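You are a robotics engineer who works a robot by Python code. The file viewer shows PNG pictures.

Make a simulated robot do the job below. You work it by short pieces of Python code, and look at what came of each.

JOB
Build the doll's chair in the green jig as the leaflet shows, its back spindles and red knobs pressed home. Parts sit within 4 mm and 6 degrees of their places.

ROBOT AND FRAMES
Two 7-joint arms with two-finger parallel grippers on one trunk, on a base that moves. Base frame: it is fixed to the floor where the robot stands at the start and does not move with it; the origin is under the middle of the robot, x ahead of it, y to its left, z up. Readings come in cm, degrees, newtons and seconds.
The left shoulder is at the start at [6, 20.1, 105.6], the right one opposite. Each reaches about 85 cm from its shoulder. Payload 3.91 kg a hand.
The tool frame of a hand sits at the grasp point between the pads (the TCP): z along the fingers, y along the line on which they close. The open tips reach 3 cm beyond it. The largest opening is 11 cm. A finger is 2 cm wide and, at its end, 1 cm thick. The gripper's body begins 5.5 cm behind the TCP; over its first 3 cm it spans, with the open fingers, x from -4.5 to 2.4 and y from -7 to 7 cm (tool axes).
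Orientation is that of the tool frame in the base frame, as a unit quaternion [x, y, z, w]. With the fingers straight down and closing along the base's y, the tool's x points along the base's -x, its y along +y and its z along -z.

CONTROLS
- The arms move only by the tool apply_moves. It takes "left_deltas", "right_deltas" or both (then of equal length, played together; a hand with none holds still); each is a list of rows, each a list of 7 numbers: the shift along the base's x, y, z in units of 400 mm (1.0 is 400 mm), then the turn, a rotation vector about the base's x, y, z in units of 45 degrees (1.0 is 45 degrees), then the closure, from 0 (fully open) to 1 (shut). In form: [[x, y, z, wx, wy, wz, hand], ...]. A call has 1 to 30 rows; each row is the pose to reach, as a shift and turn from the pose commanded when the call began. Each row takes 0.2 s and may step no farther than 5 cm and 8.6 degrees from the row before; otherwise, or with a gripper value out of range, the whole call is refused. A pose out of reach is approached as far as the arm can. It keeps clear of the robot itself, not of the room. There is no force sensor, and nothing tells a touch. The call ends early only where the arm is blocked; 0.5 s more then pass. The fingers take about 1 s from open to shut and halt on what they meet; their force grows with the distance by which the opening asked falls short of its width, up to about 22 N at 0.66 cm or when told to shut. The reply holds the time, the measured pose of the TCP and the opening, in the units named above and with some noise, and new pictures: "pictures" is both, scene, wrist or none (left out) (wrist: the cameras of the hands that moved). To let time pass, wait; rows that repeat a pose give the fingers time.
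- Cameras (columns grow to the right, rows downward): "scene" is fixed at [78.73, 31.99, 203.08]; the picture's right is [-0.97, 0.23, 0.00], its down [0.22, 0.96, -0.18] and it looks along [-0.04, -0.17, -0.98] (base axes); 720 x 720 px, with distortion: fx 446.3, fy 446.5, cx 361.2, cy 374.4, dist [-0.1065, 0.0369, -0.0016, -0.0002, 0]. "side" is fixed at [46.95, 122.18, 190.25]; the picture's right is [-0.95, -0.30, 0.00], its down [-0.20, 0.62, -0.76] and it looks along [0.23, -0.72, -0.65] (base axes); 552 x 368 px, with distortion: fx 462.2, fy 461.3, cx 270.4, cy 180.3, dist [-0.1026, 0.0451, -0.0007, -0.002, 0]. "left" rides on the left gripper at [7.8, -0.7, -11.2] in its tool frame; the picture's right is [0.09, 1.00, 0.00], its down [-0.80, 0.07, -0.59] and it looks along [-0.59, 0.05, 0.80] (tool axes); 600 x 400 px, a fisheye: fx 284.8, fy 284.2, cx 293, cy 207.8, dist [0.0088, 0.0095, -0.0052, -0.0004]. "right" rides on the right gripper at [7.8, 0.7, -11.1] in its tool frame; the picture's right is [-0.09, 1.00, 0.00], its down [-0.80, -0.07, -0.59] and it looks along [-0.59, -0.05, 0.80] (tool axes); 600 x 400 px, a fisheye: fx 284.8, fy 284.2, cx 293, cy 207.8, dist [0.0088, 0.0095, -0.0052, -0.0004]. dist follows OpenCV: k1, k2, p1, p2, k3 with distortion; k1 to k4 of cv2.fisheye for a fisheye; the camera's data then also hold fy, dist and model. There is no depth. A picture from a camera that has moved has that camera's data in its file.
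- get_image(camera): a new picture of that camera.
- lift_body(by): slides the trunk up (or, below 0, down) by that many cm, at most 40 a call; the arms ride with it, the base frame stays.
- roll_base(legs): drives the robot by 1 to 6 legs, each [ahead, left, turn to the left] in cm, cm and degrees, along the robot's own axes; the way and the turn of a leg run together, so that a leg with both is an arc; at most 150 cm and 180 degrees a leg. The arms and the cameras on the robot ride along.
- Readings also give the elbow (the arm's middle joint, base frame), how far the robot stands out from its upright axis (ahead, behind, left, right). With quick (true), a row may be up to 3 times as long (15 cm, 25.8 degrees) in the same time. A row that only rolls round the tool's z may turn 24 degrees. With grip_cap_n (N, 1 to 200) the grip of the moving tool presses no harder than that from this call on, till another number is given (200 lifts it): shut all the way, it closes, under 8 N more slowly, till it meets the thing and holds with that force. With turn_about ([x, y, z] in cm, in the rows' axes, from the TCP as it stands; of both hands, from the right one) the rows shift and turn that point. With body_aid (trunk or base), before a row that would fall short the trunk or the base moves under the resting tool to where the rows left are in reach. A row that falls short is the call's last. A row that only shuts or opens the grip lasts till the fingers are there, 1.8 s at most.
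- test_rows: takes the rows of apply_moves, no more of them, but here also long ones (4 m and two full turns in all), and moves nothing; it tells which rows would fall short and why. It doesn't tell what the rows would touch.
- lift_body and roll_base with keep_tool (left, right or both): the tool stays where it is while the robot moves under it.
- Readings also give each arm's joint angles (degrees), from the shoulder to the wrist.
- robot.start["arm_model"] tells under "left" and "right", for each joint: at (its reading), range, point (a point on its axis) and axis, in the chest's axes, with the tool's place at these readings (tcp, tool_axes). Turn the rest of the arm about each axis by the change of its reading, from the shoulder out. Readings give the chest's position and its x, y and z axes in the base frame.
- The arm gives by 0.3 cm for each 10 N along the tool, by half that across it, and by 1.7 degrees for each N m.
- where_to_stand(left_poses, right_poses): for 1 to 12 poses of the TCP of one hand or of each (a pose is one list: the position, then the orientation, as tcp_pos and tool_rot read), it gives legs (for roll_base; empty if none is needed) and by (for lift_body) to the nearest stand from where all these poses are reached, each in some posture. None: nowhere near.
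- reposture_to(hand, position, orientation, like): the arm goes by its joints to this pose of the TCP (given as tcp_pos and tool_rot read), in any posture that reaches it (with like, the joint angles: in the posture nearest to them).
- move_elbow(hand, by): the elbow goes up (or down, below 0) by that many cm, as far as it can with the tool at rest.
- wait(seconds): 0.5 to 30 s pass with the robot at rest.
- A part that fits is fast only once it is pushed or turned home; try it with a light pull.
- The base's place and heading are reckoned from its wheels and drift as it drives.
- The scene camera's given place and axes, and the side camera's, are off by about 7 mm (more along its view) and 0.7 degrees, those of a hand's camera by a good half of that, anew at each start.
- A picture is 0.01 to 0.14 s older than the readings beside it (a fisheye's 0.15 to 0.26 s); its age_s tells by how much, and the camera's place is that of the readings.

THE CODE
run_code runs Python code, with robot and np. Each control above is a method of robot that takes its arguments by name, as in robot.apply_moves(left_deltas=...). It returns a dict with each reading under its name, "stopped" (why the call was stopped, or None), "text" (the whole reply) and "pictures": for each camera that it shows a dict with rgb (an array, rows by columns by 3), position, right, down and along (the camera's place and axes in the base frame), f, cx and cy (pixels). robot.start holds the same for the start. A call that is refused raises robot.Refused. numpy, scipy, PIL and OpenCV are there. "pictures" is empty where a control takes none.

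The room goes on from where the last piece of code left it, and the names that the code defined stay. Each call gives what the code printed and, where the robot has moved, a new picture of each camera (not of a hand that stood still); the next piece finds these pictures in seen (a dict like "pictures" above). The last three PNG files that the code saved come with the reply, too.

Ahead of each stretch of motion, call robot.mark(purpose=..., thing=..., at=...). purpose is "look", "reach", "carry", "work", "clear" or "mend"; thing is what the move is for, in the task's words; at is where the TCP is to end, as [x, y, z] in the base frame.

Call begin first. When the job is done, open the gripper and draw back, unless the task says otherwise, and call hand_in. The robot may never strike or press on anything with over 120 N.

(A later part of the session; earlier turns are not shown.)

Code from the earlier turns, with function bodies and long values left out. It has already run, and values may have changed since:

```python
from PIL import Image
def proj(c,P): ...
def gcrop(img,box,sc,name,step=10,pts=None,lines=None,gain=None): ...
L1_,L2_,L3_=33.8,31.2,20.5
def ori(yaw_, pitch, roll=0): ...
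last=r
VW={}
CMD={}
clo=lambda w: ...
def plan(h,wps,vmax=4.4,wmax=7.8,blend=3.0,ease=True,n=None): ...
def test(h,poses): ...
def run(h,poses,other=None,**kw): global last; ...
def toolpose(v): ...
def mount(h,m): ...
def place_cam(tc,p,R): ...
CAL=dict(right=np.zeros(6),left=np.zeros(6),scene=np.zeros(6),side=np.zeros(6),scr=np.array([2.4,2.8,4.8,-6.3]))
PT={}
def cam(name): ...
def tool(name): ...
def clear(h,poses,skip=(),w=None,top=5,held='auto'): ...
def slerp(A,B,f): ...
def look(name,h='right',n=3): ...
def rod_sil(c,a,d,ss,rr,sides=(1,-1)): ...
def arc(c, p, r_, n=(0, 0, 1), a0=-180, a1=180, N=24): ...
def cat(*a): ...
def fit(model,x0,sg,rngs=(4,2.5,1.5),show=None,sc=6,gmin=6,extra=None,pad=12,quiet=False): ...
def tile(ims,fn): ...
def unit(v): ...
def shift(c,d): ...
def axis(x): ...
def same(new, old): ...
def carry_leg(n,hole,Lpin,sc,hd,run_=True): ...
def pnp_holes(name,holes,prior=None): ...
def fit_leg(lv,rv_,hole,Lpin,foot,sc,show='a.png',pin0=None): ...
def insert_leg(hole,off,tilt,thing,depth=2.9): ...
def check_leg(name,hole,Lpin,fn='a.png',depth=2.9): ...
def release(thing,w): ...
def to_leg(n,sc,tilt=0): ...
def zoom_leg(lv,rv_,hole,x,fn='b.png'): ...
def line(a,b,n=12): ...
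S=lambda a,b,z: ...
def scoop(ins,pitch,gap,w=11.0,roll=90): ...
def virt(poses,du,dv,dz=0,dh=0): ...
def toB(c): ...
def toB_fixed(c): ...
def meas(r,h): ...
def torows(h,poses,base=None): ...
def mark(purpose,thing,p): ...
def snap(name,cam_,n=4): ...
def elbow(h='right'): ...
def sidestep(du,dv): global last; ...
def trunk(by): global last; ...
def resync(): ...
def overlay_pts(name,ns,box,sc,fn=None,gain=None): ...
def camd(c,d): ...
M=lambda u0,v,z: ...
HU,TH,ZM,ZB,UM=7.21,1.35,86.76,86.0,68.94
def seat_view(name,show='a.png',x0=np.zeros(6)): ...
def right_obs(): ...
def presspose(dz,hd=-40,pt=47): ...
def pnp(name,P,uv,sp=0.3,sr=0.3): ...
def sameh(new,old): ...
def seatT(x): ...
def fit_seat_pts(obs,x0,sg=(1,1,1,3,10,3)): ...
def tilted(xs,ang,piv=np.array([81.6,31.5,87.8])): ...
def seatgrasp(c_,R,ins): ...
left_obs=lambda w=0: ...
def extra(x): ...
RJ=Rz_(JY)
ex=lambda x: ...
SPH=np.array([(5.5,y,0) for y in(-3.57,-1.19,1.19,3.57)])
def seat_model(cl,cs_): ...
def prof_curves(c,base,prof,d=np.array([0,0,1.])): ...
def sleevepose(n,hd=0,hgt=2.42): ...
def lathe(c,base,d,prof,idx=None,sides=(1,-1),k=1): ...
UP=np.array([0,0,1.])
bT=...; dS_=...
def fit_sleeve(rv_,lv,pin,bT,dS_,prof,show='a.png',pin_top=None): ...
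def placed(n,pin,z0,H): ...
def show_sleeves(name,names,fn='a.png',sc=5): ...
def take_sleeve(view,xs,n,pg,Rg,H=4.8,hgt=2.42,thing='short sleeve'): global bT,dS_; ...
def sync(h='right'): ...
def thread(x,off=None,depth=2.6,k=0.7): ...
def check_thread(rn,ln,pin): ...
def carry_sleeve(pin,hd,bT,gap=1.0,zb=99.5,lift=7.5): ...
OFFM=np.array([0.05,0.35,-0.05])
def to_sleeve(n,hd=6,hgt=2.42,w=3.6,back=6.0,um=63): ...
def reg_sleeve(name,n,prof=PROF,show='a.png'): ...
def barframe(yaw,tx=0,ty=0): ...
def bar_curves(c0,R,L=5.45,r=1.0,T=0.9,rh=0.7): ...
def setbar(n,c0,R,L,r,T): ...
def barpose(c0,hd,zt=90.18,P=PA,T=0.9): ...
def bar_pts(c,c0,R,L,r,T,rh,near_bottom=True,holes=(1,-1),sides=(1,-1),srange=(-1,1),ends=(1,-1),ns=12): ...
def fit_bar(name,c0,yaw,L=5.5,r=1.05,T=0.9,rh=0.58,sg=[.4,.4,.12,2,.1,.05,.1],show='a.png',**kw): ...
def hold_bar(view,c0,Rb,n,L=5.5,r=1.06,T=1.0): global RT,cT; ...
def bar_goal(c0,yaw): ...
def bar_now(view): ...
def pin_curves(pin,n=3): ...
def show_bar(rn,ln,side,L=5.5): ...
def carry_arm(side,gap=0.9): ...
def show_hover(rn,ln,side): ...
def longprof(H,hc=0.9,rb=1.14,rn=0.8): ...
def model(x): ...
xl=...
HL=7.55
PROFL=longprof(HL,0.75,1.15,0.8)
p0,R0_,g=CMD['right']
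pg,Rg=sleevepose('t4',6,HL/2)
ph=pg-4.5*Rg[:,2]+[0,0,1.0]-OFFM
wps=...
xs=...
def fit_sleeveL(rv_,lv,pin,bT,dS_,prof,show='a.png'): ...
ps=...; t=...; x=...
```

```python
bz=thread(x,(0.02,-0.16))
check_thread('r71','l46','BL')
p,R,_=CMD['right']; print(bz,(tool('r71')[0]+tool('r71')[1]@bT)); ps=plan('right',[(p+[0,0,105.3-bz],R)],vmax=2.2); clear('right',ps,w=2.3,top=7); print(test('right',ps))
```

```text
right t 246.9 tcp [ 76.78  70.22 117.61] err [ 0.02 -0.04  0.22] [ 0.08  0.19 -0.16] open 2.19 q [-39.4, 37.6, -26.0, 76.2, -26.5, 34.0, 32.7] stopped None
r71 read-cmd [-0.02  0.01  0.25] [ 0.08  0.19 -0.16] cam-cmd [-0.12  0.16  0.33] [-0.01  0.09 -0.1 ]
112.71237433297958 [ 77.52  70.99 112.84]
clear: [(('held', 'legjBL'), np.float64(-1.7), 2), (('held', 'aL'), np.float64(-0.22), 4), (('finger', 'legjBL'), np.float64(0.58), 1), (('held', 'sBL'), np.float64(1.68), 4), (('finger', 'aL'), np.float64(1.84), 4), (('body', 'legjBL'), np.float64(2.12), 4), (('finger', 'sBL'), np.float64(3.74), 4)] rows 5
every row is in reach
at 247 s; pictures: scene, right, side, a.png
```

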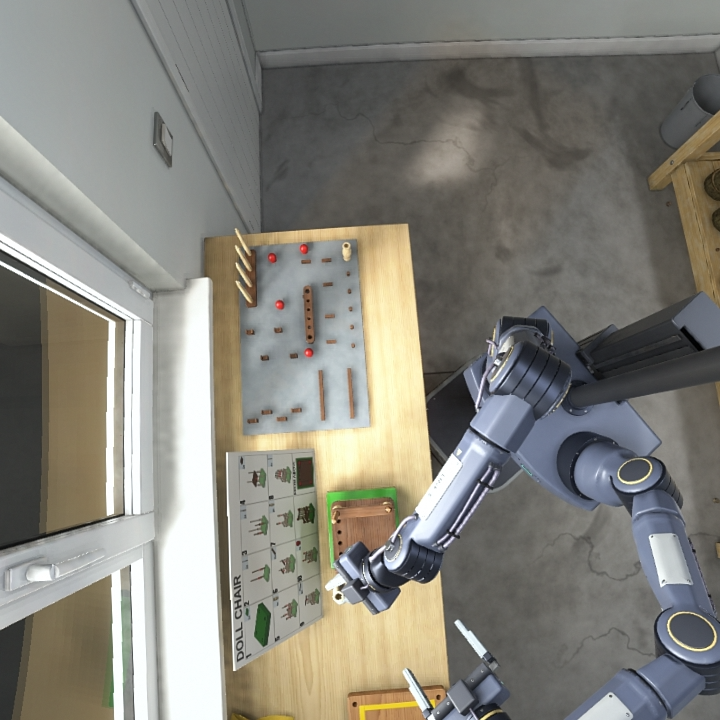

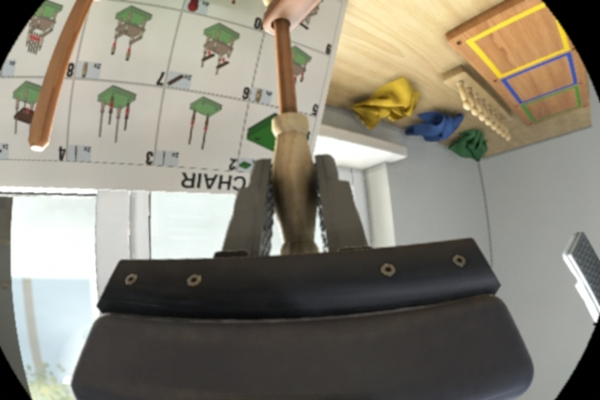

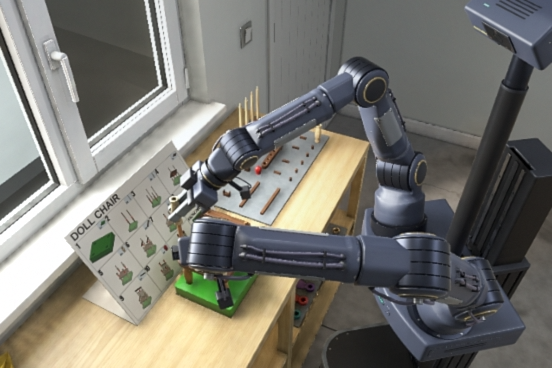

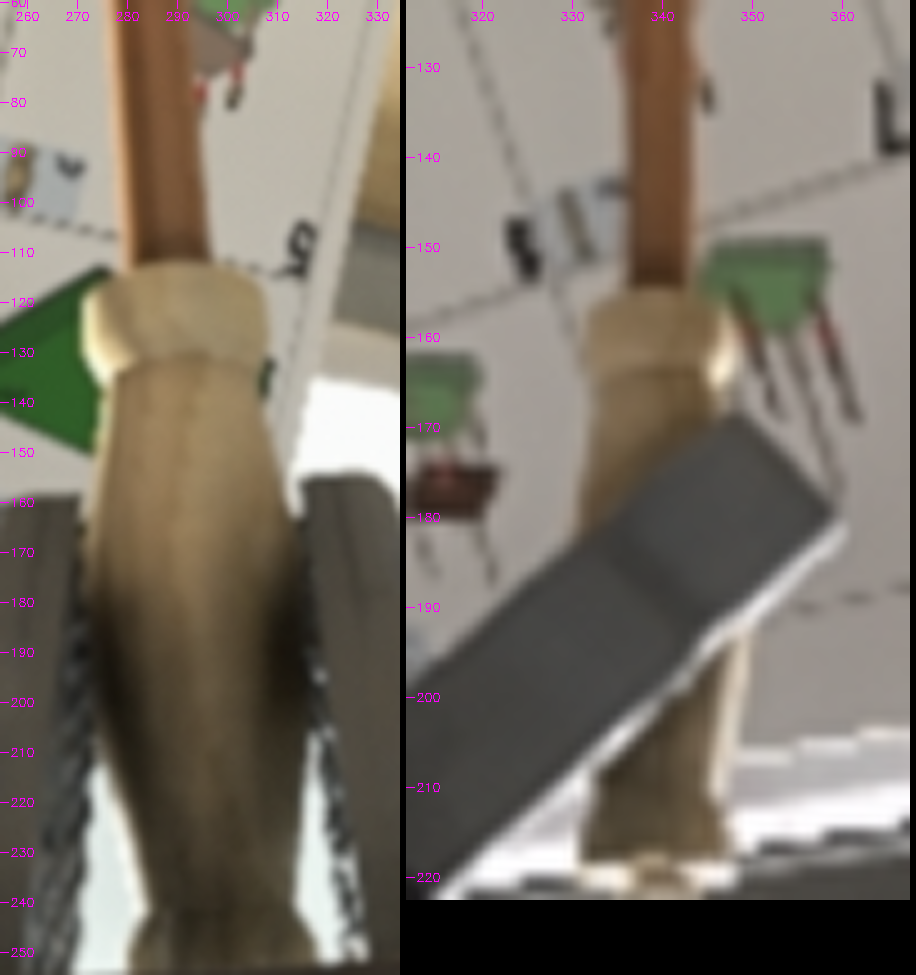

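```python
ok=run('right',plan('right',[(p+[0.05,-0.1,-7.5],R)],vmax=2.2))
if ok and abs(last['right_opening']-2.2)<0.1:
    release('long sleeve',3.6); look('r72'); placed('lBL','BL',105.3,HL); sync()
    p0,R0_,g=CMD['right']; hz=unit(R0_[:,2]*[1,1,0])
    pg,Rg=sleevepose('t1',0,HL/2); ph=pg-4.5*Rg[:,2]+[0,0,1.0]-OFFM
    wps=[(p0-hz*3.5+[0,0,2],R0_),(p0-hz*8+[0,-2,4],R0_),((65,40,111),slerp(R0_,Rg,0.45)),(ph+[-2,4,3.5],slerp(R0_,Rg,0.95)),(ph,Rg,clo(3.6))]
    ps=plan('right',wps,blend=2.5); clear('right',ps,w=3.6,top=7,held=None); t=test('right',ps+[(pg,Rg,clo(3.6))]); print(t)
    gcrop(VW['r72']['rgb'],(225,40,365,275),4,'b.png')
```

```text
right t 248.9 tcp [ 76.94  70.09 110.04] err [ 0.13 -0.07  0.15] [ 0.12  0.09 -0.17] open 2.19 q [-39.5, 43.0, -30.0, 83.6, -28.3, 21.5, 38.3] stopped None
right t 249.7 tcp [ 76.84  70.17 109.84] err [ 0.03  0.01 -0.05] [ 0.08  0.07 -0.07] open 3.59 q [-39.6, 43.1, -30.2, 83.8, -28.4, 21.3, 38.5] stopped None
r72 read-cmd [ 0.03  0.01 -0.02] [ 0.08  0.07 -0.07] cam-cmd [ 0.09  0.24 -0.02] [ 0.12 -0.1  -0.19]
sync [ 0.06  0.12 -0.02] [ 0.1  -0.01 -0.13]
clear: [(('finger', 'lBL'), np.float64(0.57), 0), (('finger', 't1'), np.float64(0.63), 20), (('finger', 'legjBL'), np.float64(1.2), 0), (('finger', 'aL'), np.float64(2.28), 0), (('body', 'legjBL'), np.float64(2.98), 0), (('body', 'legjBR'), np.float64(3.78), 1), (('finger', 'legjBR'), np.float64(3.8), 3)] rows 21
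every row is in reach
at 250 s; pictures: scene, right, side, b.png
```

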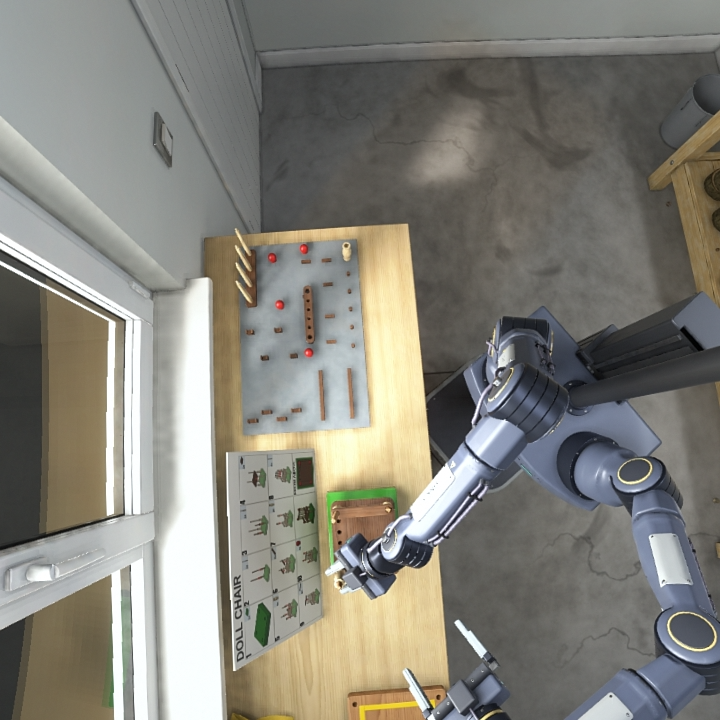

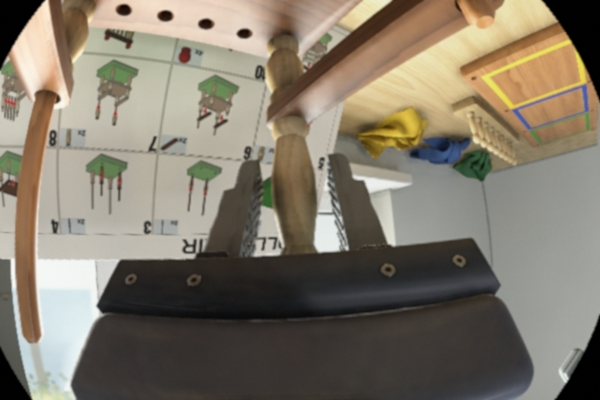

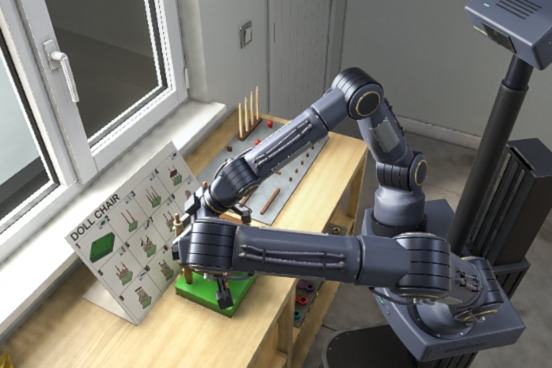

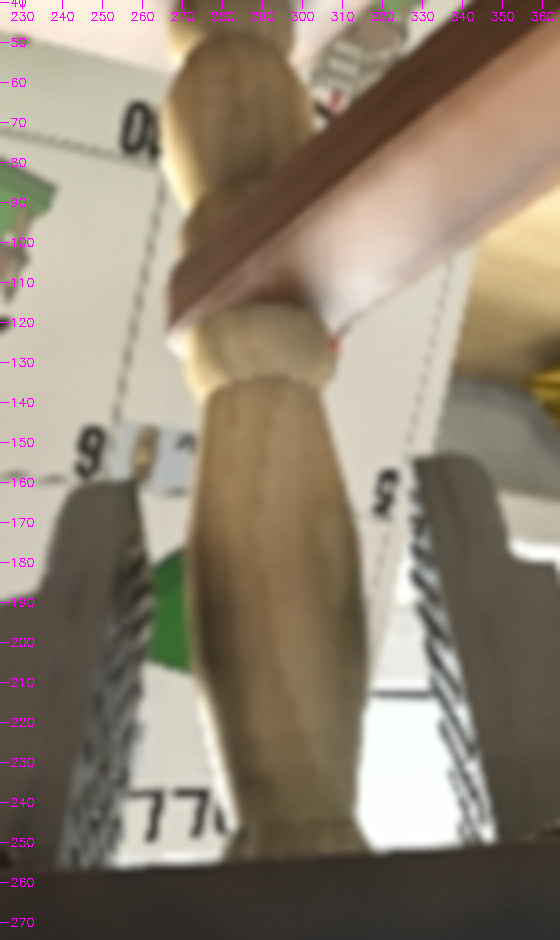

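```python
mark('reach','long sleeve',pg); run('right',ps); look('r73'); xs=reg_sleeve('r73','t1',PROFL)
```

```text
right t 256.0 tcp [68.07 -6.88 96.18] err [-0.25 -0.22  0.35] [0.   0.05 0.06] open 3.59 q [-25.3, -63.8, -83.9, 111.6, -72.2, 27.7, -8.9] stopped None
r73 read-cmd [-0.25 -0.25  0.34] [0.   0.05 0.06] cam-cmd [-0.21 -0.04  0.17] [-0.01 -0.01  0.13]
fit [ 0.35  0.25 -0.13] sd [0.06 0.01 0.03] [(44, 0.41)]
at 257 s; pictures: scene, right, side, a.png
```

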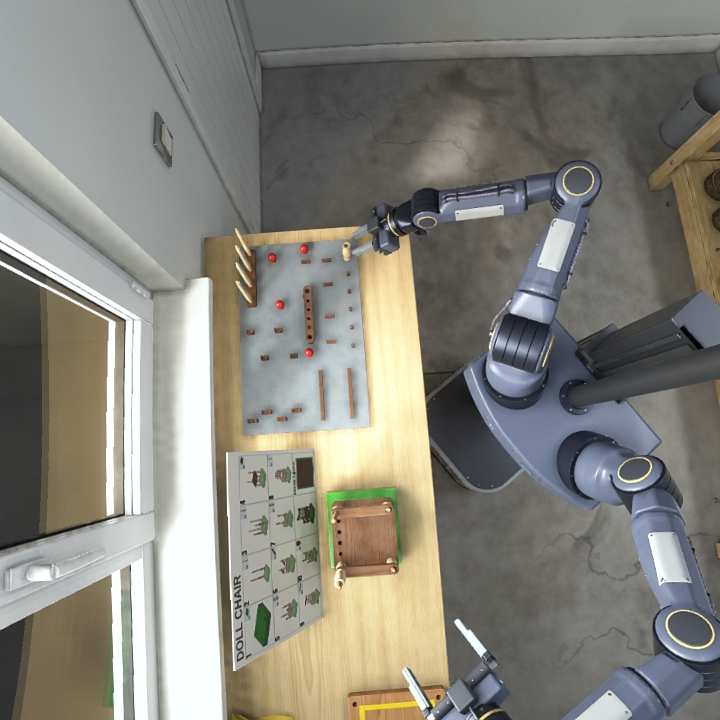

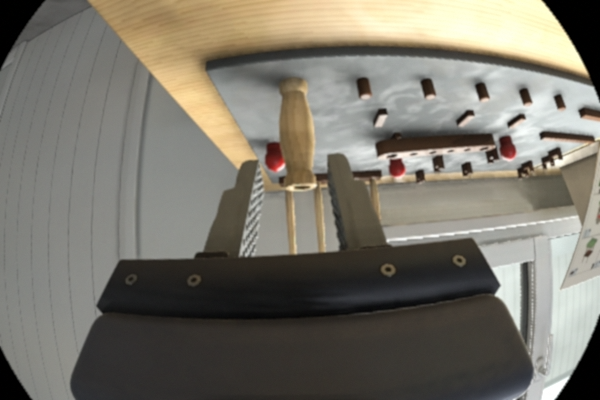

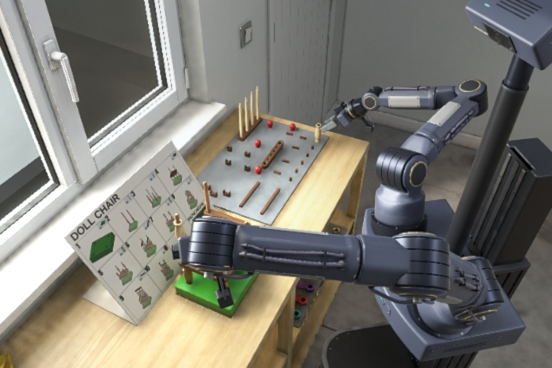

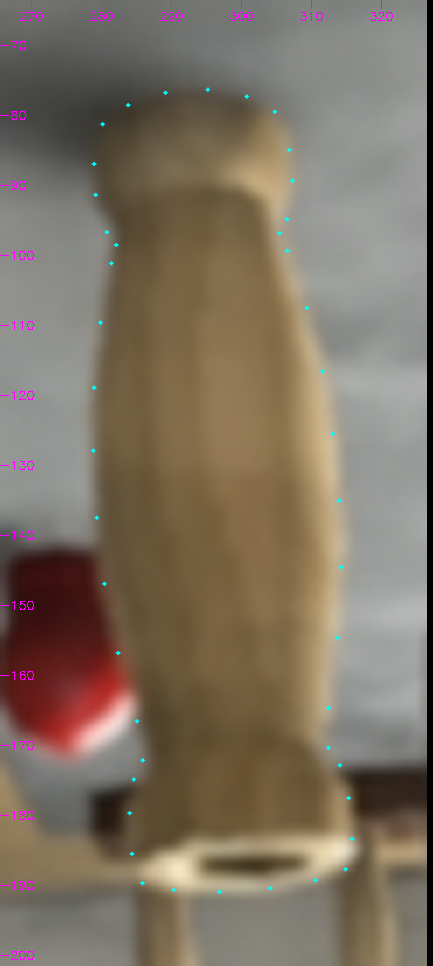

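```python
take_sleeve('r73',xs,'t1',pg,Rg,H=HL,hgt=HL/2,thing='long sleeve'); print(last['right_opening']); snap('r74','right'); sync()
if abs(last['right_opening']-2.2)<0.15:
    ps,t=carry_sleeve('BR',34,bT,gap=0.8,zb=105.3,lift=5)
    if 'every row' in t:
        mark('carry','long sleeve',ps[-1][0]-[0,0,11]); run('right',ps)
        look('r75'); snap('l47','left')
        x=fit_sleeveL('r75','l47','BR',bT,dS_,PROFL)
```

```text
clear: [(('finger', 't1'), np.float64(0.27), 1), (('finger', 'stubs'), np.float64(1.8), 3), (('finger', 'mat'), np.float64(2.01), 3), (('finger', 'bench'), np.float64(2.77), 3)] rows 4
right t 258.2 tcp [71.32 -6.7  91.67] err [-0.22 -0.38  0.07] [0.   0.05 0.06] open 3.59 q [-34.4, -62.9, -94.1, 107.9, -79.9, 20.8, -1.9] stopped None
right t 259.2 tcp [71.33 -6.7  91.68] err [-0.21 -0.39  0.08] [-0.1   0.19  0.28] open 2.19 q [-34.4, -62.9, -94.1, 107.9, -79.9, 20.9, -1.9] stopped None
2.19
sync [-0.27 -0.34  0.09] [-0.02  0.1   0.21]
clear: [(('held', 'legjBR'), np.float64(0.94), 18), (('finger', 'legjBR'), np.float64(3.07), 18), (('held', 'mat'), np.float64(3.13), 0), (('held', 'bench'), np.float64(3.89), 0), (('held', 'stubs'), np.float64(3.93), 0), (('finger', 'stubs'), np.float64(3.98), 0)] rows 19
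every row is in reach
clear: [(('held', 'legjBR'), np.float64(-1.66), 1), (('held', 'aR'), np.float64(-0.06), 3), (('finger', 'legjBR'), np.float64(0.55), 1), (('held', 'sBR'), np.float64(1.84), 3), (('finger', 'aR'), np.float64(2.01), 3), (('body', 'legjBR'), np.float64(2.24), 3)] rows 4
right t 264.3 tcp [ 76.97  57.85 121.39] err [ 0.11 -0.07  0.27] [-0.06  0.09 -0.14] open 2.19 q [-26.5, 16.6, -11.8, 91.3, -40.4, 37.7, 34.6] stopped None
r75 read-cmd [ 0.11 -0.07  0.29] [-0.06  0.09 -0.14] cam-cmd [0.07 0.08 0.47] [ 0.13 -0.06  0.07]
fit [ 77.6   58.64 116.44  -0.32  -0.21  77.52  58.58 115.4   -0.65  -0.16   0.07   0.46] sd [0.11 0.14 0.04 0.32 0.24 0.12 0.13 0.05 0.12 0.14 0.06 0.01] [(48, 0.17), (47, 0.44)]
bottom-pin [0.08 0.06 1.05] tilt [-0.32 -0.21] pin moved [-0.22  0.06 -0.08] predicted [0.09 0.01 1.18]
at 265 s; pictures: scene, right, side, a.png
```

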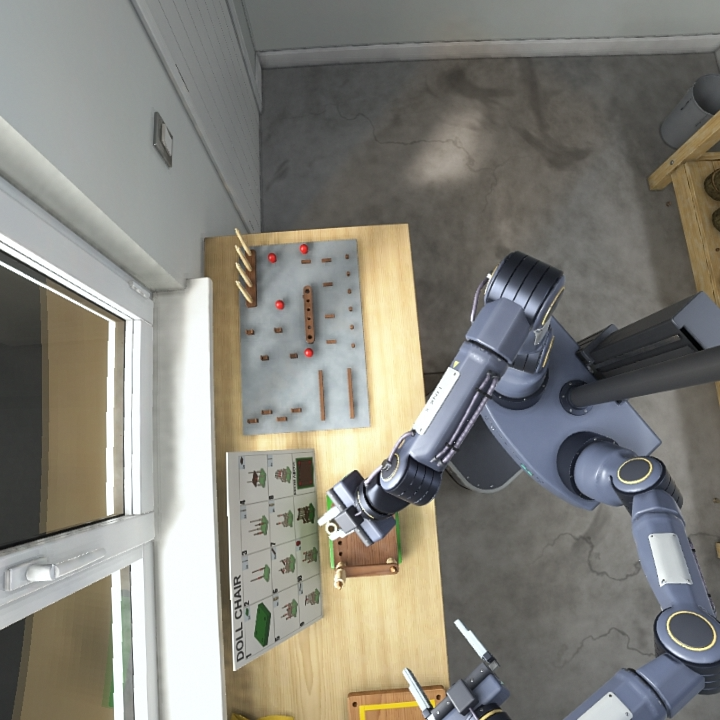

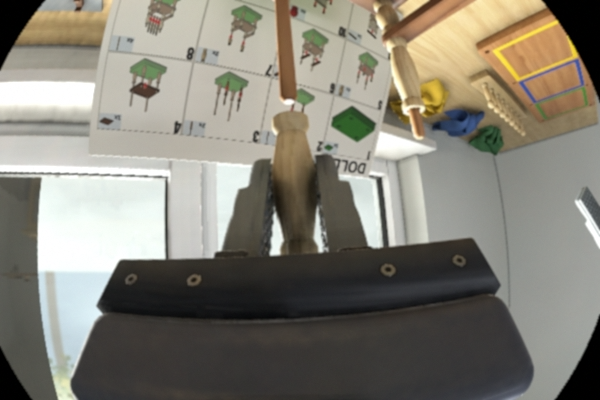

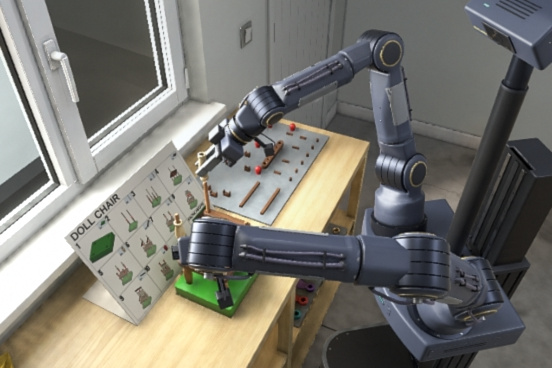

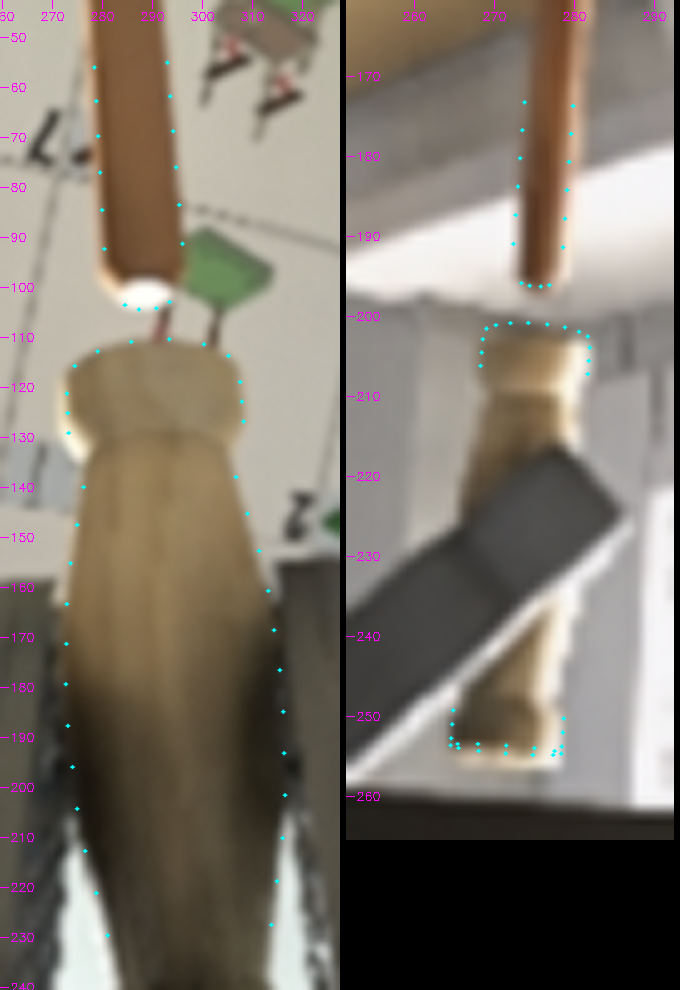

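```python
bz=thread(x,(0.02,0.04))
check_thread('r76','l48','BR')
p,R,_=CMD['right']; dz=110.12-tool('r76')[0][2]; print(dz); ps=plan('right',[(p+[0,0,dz],R)],vmax=2.2); print(test('right',ps))
```

```text
right t 266.5 tcp [ 76.79  58.01 117.47] err [-0.07  0.11 -0.  ] [ 0.14 -0.11  0.01] open 2.19 q [-26.9, 18.5, -14.3, 96.5, -44.6, 31.1, 40.1] stopped None
r76 read-cmd [-0.03  0.1   0.03] [ 0.24 -0.07  0.05] cam-cmd [-0.14  0.14  0.04] [ 0.3  -0.25  0.07]
-7.387943419445762
every row is in reach
at 267 s; pictures: scene, right, side, a.png
```

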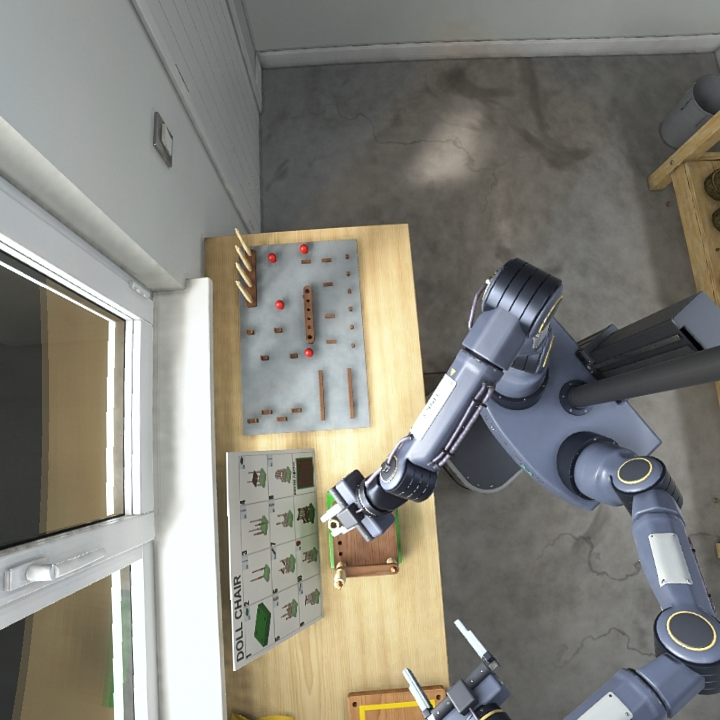

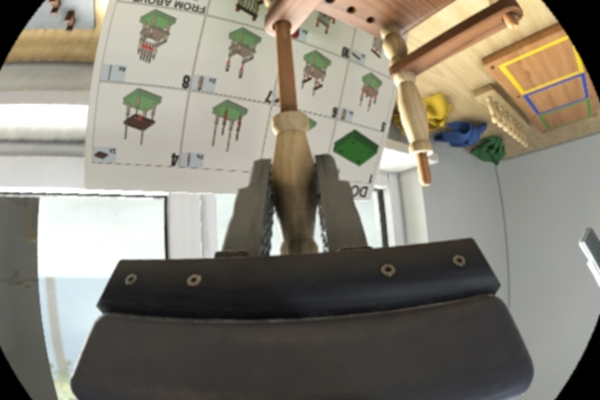

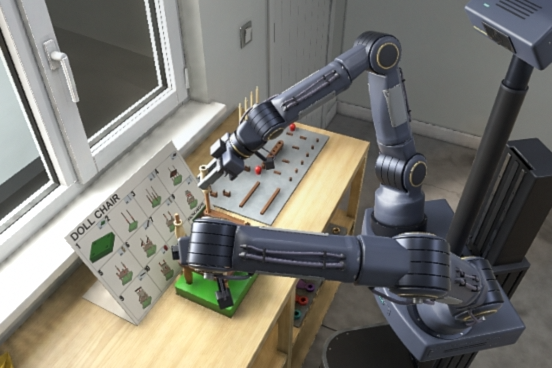

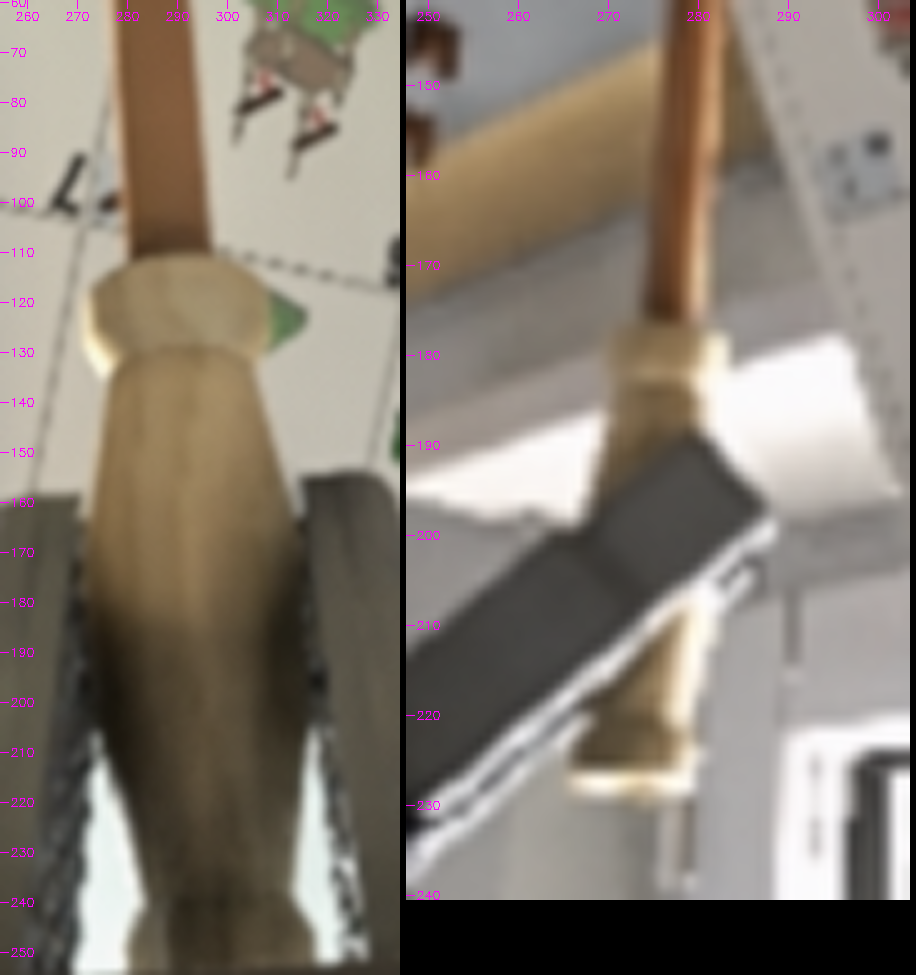

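```python
ok=run('right',plan('right',[(p+[0,0,-7.27],R)],vmax=2.2))
if ok and abs(last['right_opening']-2.2)<0.1:
    release('long sleeve',3.6); placed('lBR','BR',105.3,HL)
snap('S18','scene',8); snap('D4','side',8); snap('l49','left',6)
tile([gcrop(VW['r56']['rgb'],(430,170,570,360),5,None,step=20),gcrop(VW['r62']['rgb'],(480,40,600,350),3,None,step=20),gcrop(VW['r73']['rgb'],(270,160,400,260),4,None,step=20)],'a.png')
tile([gcrop(VW['D4']['rgb'],(228,78,275,150),9,None),gcrop(VW['l49']['rgb'],(200,150,250,215),10,None),gcrop(VW['r57']['rgb'],(470,195,570,385),4,None,step=20)],'b.png')
```

```text
right t 268.4 tcp [ 76.82  57.89 110.21] err [-0.04 -0.01  0.01] [ 0.3  -0.32  0.16] open 2.19 q [-30.3, 24.8, -23.5, 103.8, -55.4, 17.5, 54.1] stopped None
right t 269.2 tcp [ 76.76  57.87 109.95] err [-0.1  -0.03 -0.25] [ 0.1  -0.13  0.11] open 3.62 q [-30.4, 24.9, -23.8, 104.0, -55.6, 17.3, 54.3] stopped None
at 269 s; pictures: scene, right, side, a.png, b.png
```

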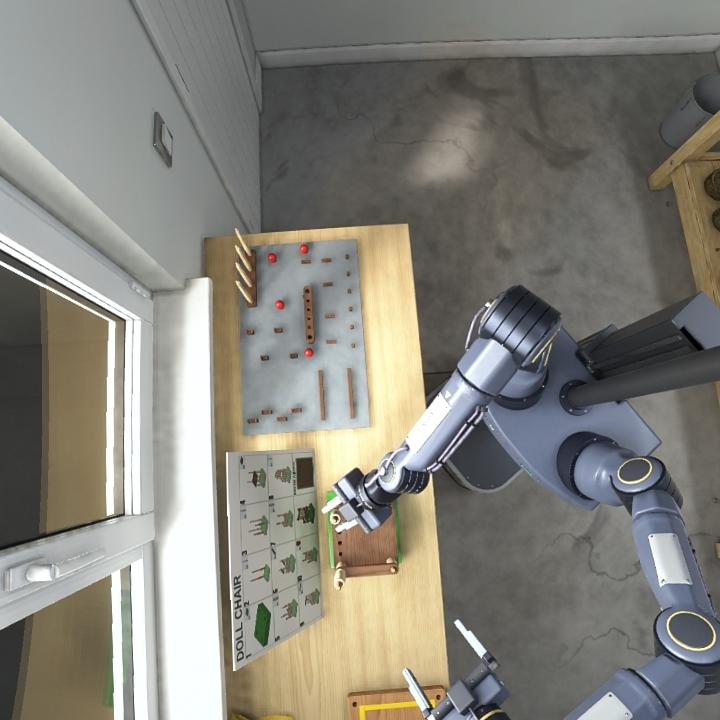

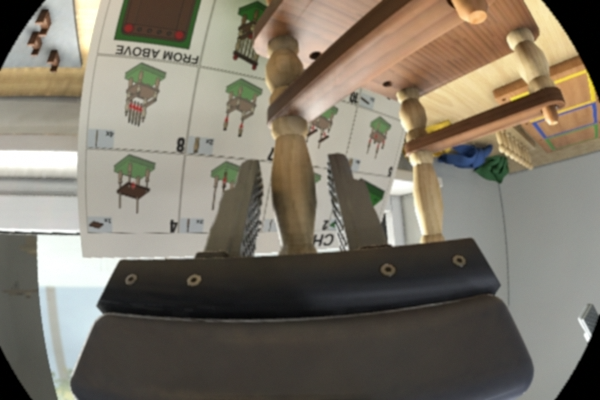

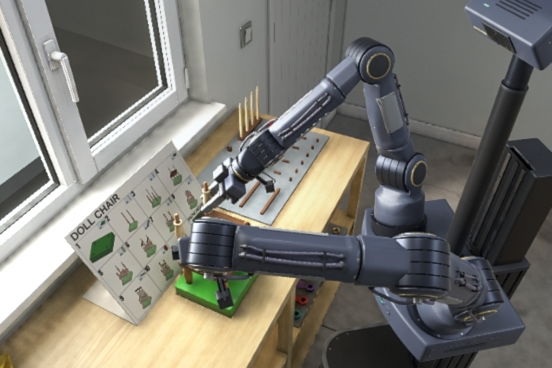

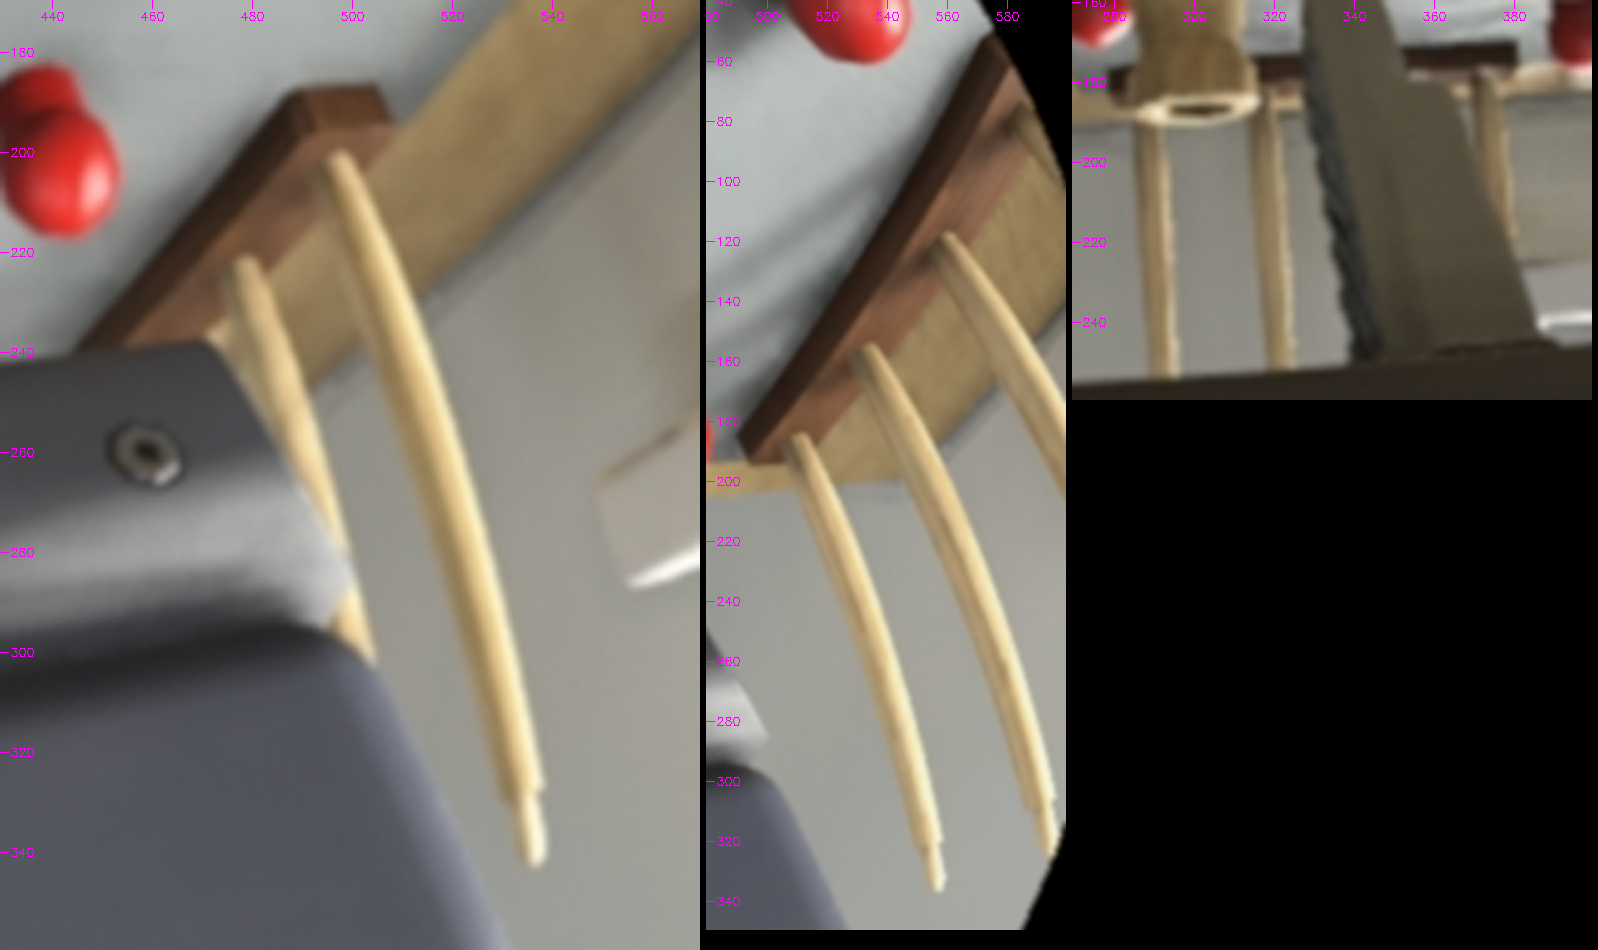

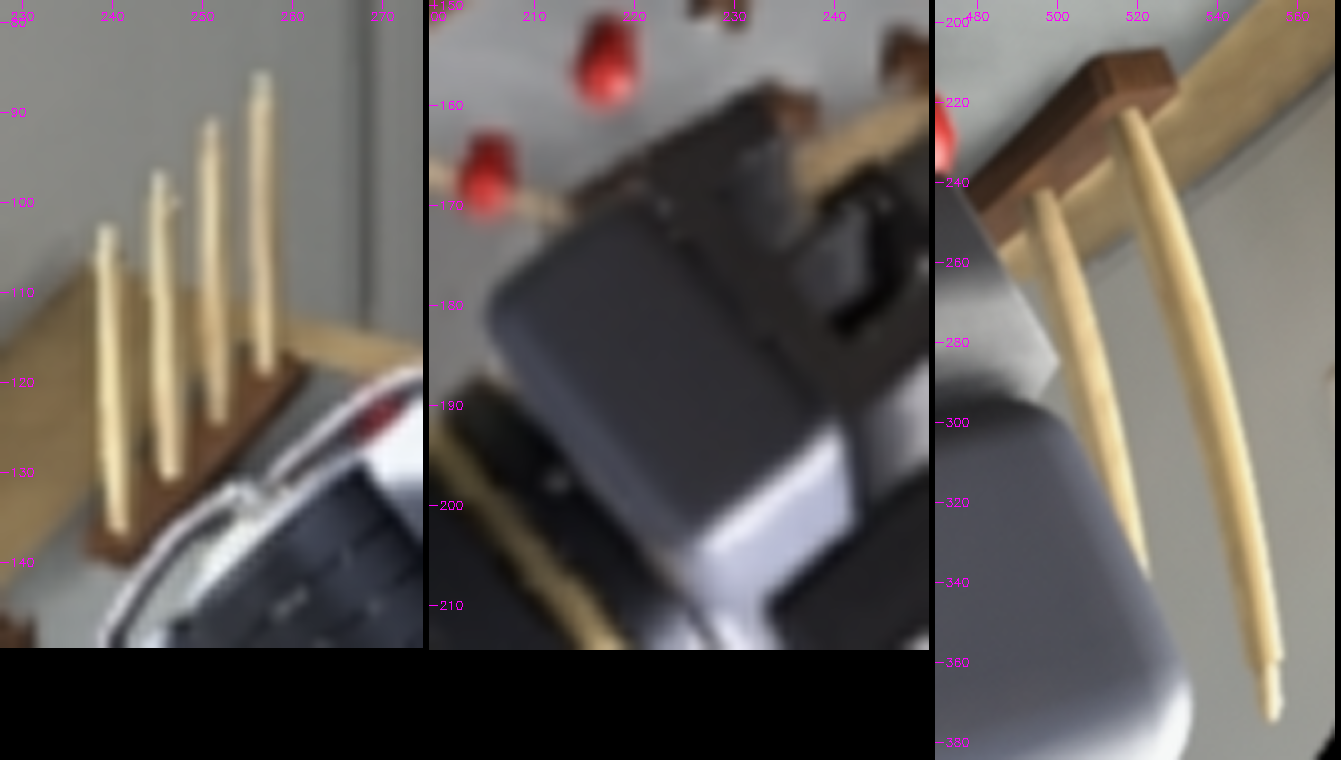

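```python
def camr(name):
    v=VW[name]; c=place_cam(mount(v['cam'],CAL[v['cam']]),*toolpose(v)); c['rgb']=v['rgb']; return c
obs={'top4':[('r56',(536.7,342.5)),('r57',(553.7,374.5))],'top1':[('r62',(557.3,336))],'b4':[('r56',(495.5,203)),('r57',(516.5,225))],'b1':[('r62',(509,187))]}
def sprof(Hb,rm,re,rt,Lt): return [(0,re),(0.25*Hb,rm-0.03),(0.45*Hb,rm),(0.7*Hb,rm-0.04),(Hb,re),(Hb+0.01,rt),(Hb+Lt,rt)]
def model(x):
    u0,v0,du,dv,z0,Hb,rm,re,rt,Lt=x[:10]; pr=sprof(Hb,rm,re,rt,Lt); out=[]
    for nm,ks,idx in(('r56',[3],[0,1,2,3,5]),('r57',[3],[0,1,2,3,5]),('r62',[0,1],[0,1,2,3,5]),('r63',[0],[0,1,2]),('r73',[0,1],[0,1]),('r51',[0,1,2],[0,1]),('r64',[0,1,2,3],[0,1,2,3]),('r58',[0,1,2,3],[0,1,2,3])):
        c=camr(nm); L=[]
        for k in ks:
            b=np.array([u0+k*du,v0+k*dv,z0]); L.append(lathe(c,b,UP,pr,idx,k=2))
            if 5 in idx: L+=[arc(c,b+[0,0,Hb+Lt],rt*0.6,UP,-40,40,3),arc(c,b+[0,0,Hb],re,UP,-40,40,2)]
            if nm in('r56','r57','r62','r63'): L.append(arc(c,b,re,UP,-40,40,3))
        out.append((c,cat(*L)))
    return out
xsp=fit(model,[98.4,-8.6,0,4.55,88.3,13.3,0.55,0.42,0.25,1.2],[.5,.5,.1,.1,.5,.5,.1,.1,.05,.3],show='a.png',sc=3,rngs=(8,5,3,2))
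```

```text
fit [98.78 -8.75 -0.01  4.5  87.76 13.51  0.26  0.07  0.    1.1 ] sd [0.04 0.04 0.02 0.02 0.03 0.04 0.01 0.03 0.01 0.02] [(28, 0.35), (28, 0.34), (51, 0.32), (15, 0.77), (16, 0.74), (17, 1.19), (64, 0.69), (64, 0.69)]
at 269 s; pictures: a.png
```

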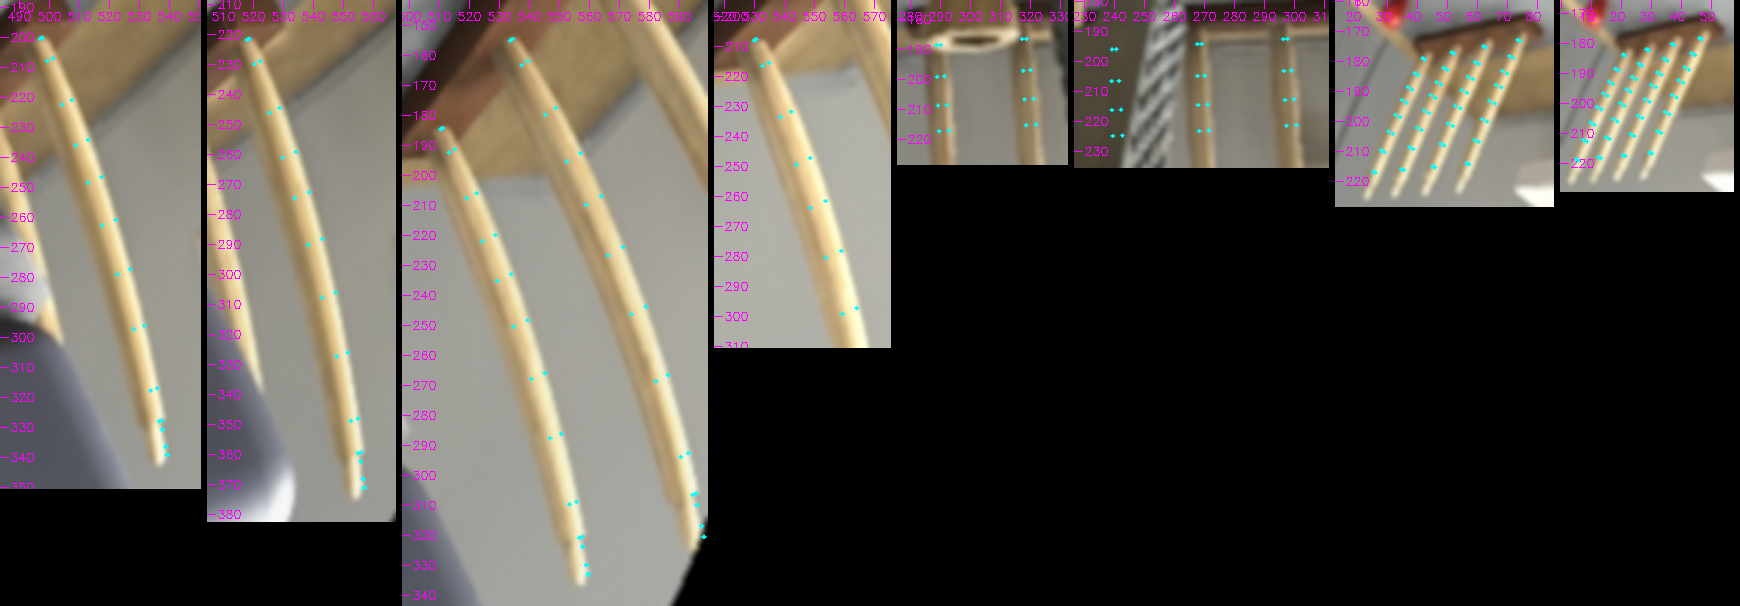

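```python
xsp=fit(model,[98.55,-8.75,-0.02,4.5,87.95,13.35,0.53,0.42,0.24,1.2],[.3,.3,.05,.05,.3,.3,.01,.01,.01,.2],show='a.png',sc=4,rngs=(2.5,2,1.5))
```

```text
fit [98.27 -8.76 -0.03  4.55 88.02 13.23  0.55  0.42  0.27  1.29] sd [0.03 0.03 0.02 0.02 0.03 0.04 0.01 0.01 0.02 0.03] [(28, 0.35), (28, 0.38), (51, 0.64), (14, 0.5), (14, 0.53), (16, 0.62), (38, 0.57), (50, 0.44)]
at 269 s; pictures: none, as the robot has not moved
```

View a.png

```text
The path a.png is not an absolute path, it should start with `/`. Maybe you meant /a.png?
```

```python
import shutil,os
print(os.getcwd())
im=np.array(Image.open('a.png')); Image.fromarray(im[:,:1300]).save('c.png')
lf=VW['r45']['rgb'][::-1,::-1]; 
tile([gcrop(VW['r44']['rgb'][::-1,::-1].copy(),(420,270,540,400),6,None,step=50),gcrop(VW['r67']['rgb'],(335,140,435,185),7,None)],'b.png')
print(SPH)
```

```text
/workdir/runs/start0
[[ 5.5  -3.57  0.  ]
 [ 5.5  -1.19  0.  ]
 [ 5.5   1.19  0.  ]
 [ 5.5   3.57  0.  ]]
at 269 s; pictures: c.png, b.png
```

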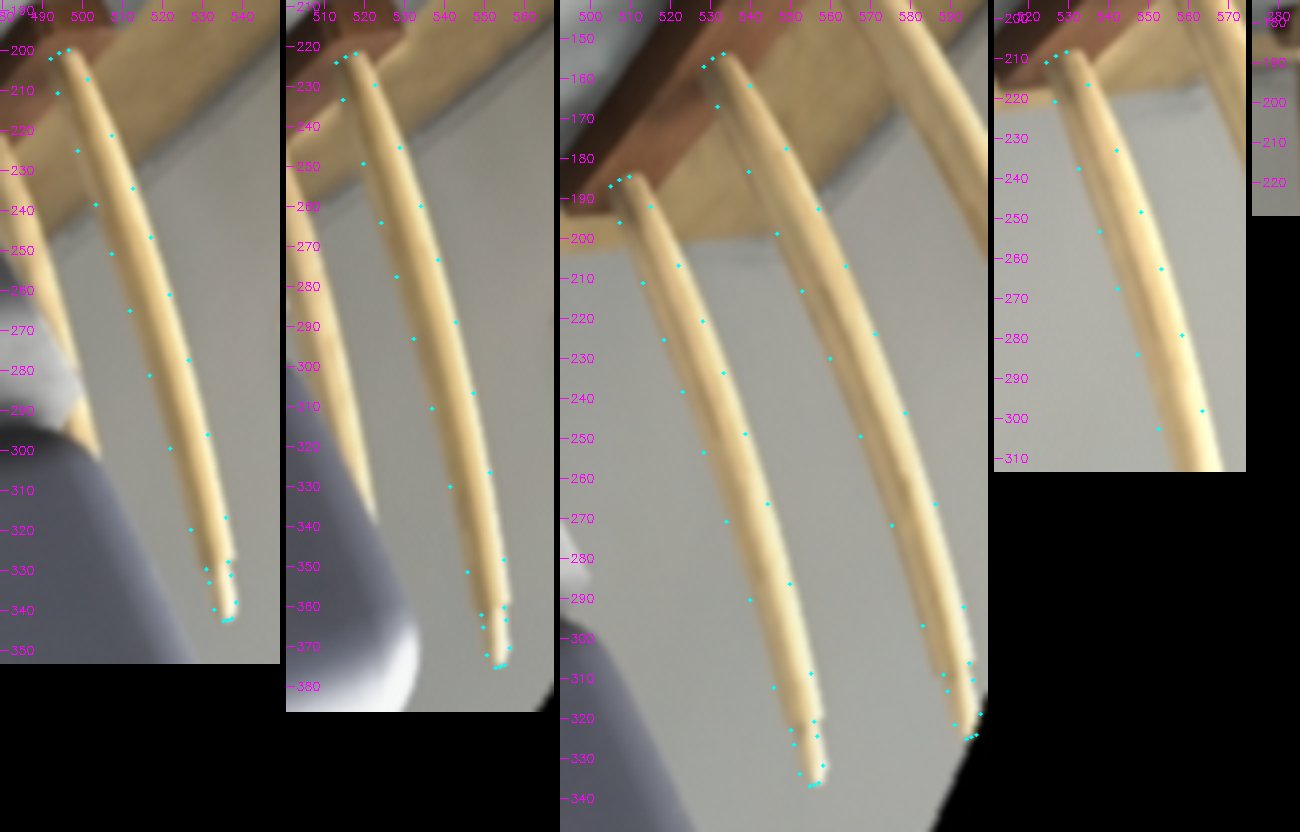

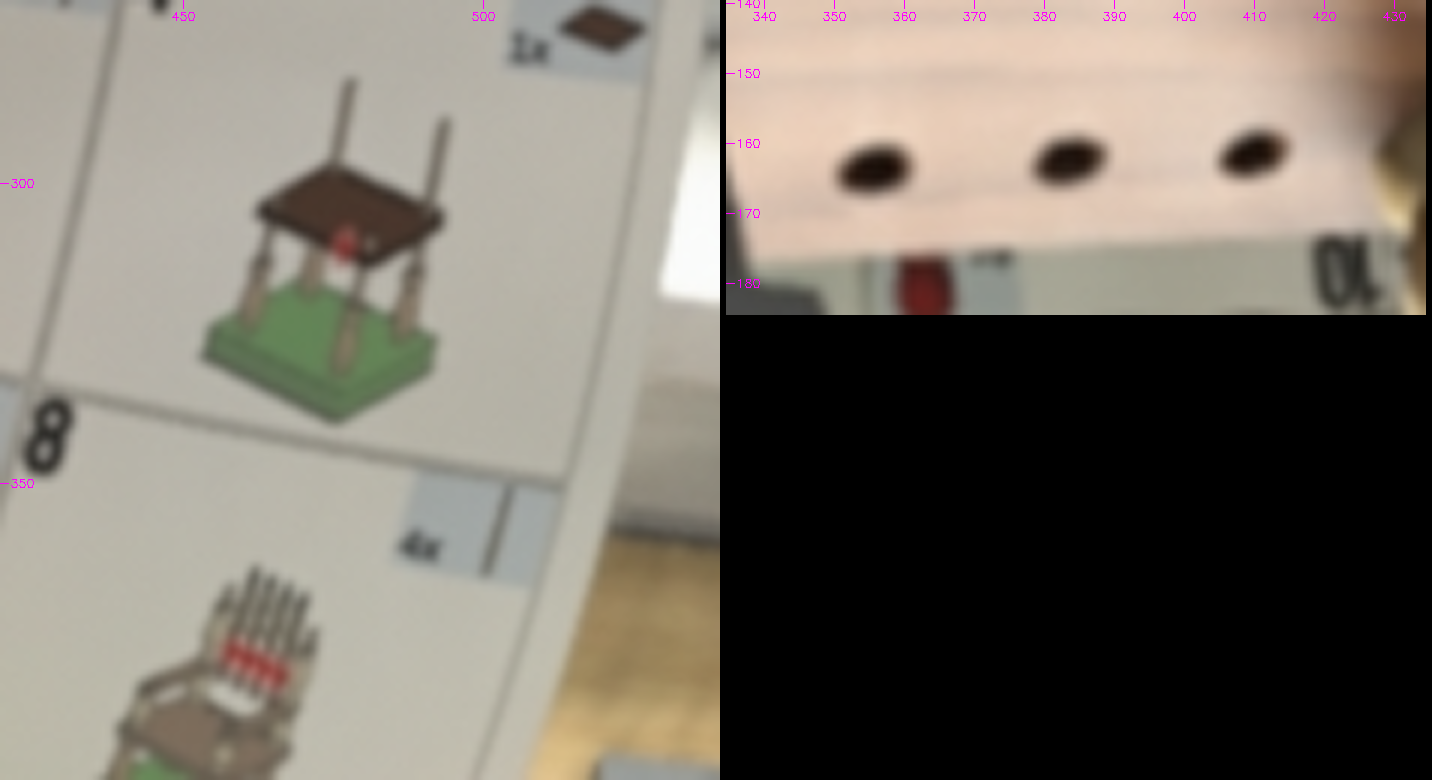

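```python
SC=np.array([72.29,64.6,99.5]); HOL=SC+SPH@RJ.T if np.ndim(RJ)==2 else None
print(HOL,L1_,L2_,L3_)
cl=sameh('l47','l21'); gcrop(cl['rgb'],(200,20,380,210),5,'a.png',pts=proj(cl,HOL),step=20)
SP=[np.array([98.38+k*-0.03,-8.76+k*4.55,88.0]) for k in range(4)]
shR=np.array([36.5,25.2,110.5])
for k in range(4):
    hd=np.degrees(np.arctan2(SP[k][1]-shR[1],SP[k][0]-shR[0]))
    print(k,round(hd),[(P,round(float(np.linalg.norm(SP[k]+[0,0,11.8+2.5]-22.3*ori(hd,P,180)[:,2]-shR)),1)) for P in(55,60,65,70,75,80)])
```

```text
[[77.83 61.09 99.5 ]
 [77.8  63.47 99.5 ]
 [77.78 65.85 99.5 ]
 [77.75 68.23 99.5 ]] 33.8 31.2 20.5
0 -29 [(55, 58.7), (60, 60.5), (65, 62.3), (70, 64.2), (75, 66.2), (80, 68.1)]
1 -25 [(55, 56.6), (60, 58.4), (65, 60.3), (70, 62.2), (75, 64.1), (80, 66.1)]
2 -22 [(55, 54.8), (60, 56.6), (65, 58.5), (70, 60.4), (75, 62.3), (80, 64.2)]
3 -18 [(55, 53.2), (60, 55.0), (65, 56.9), (70, 58.8), (75, 60.8), (80, 62.7)]
at 269 s; pictures: a.png
```

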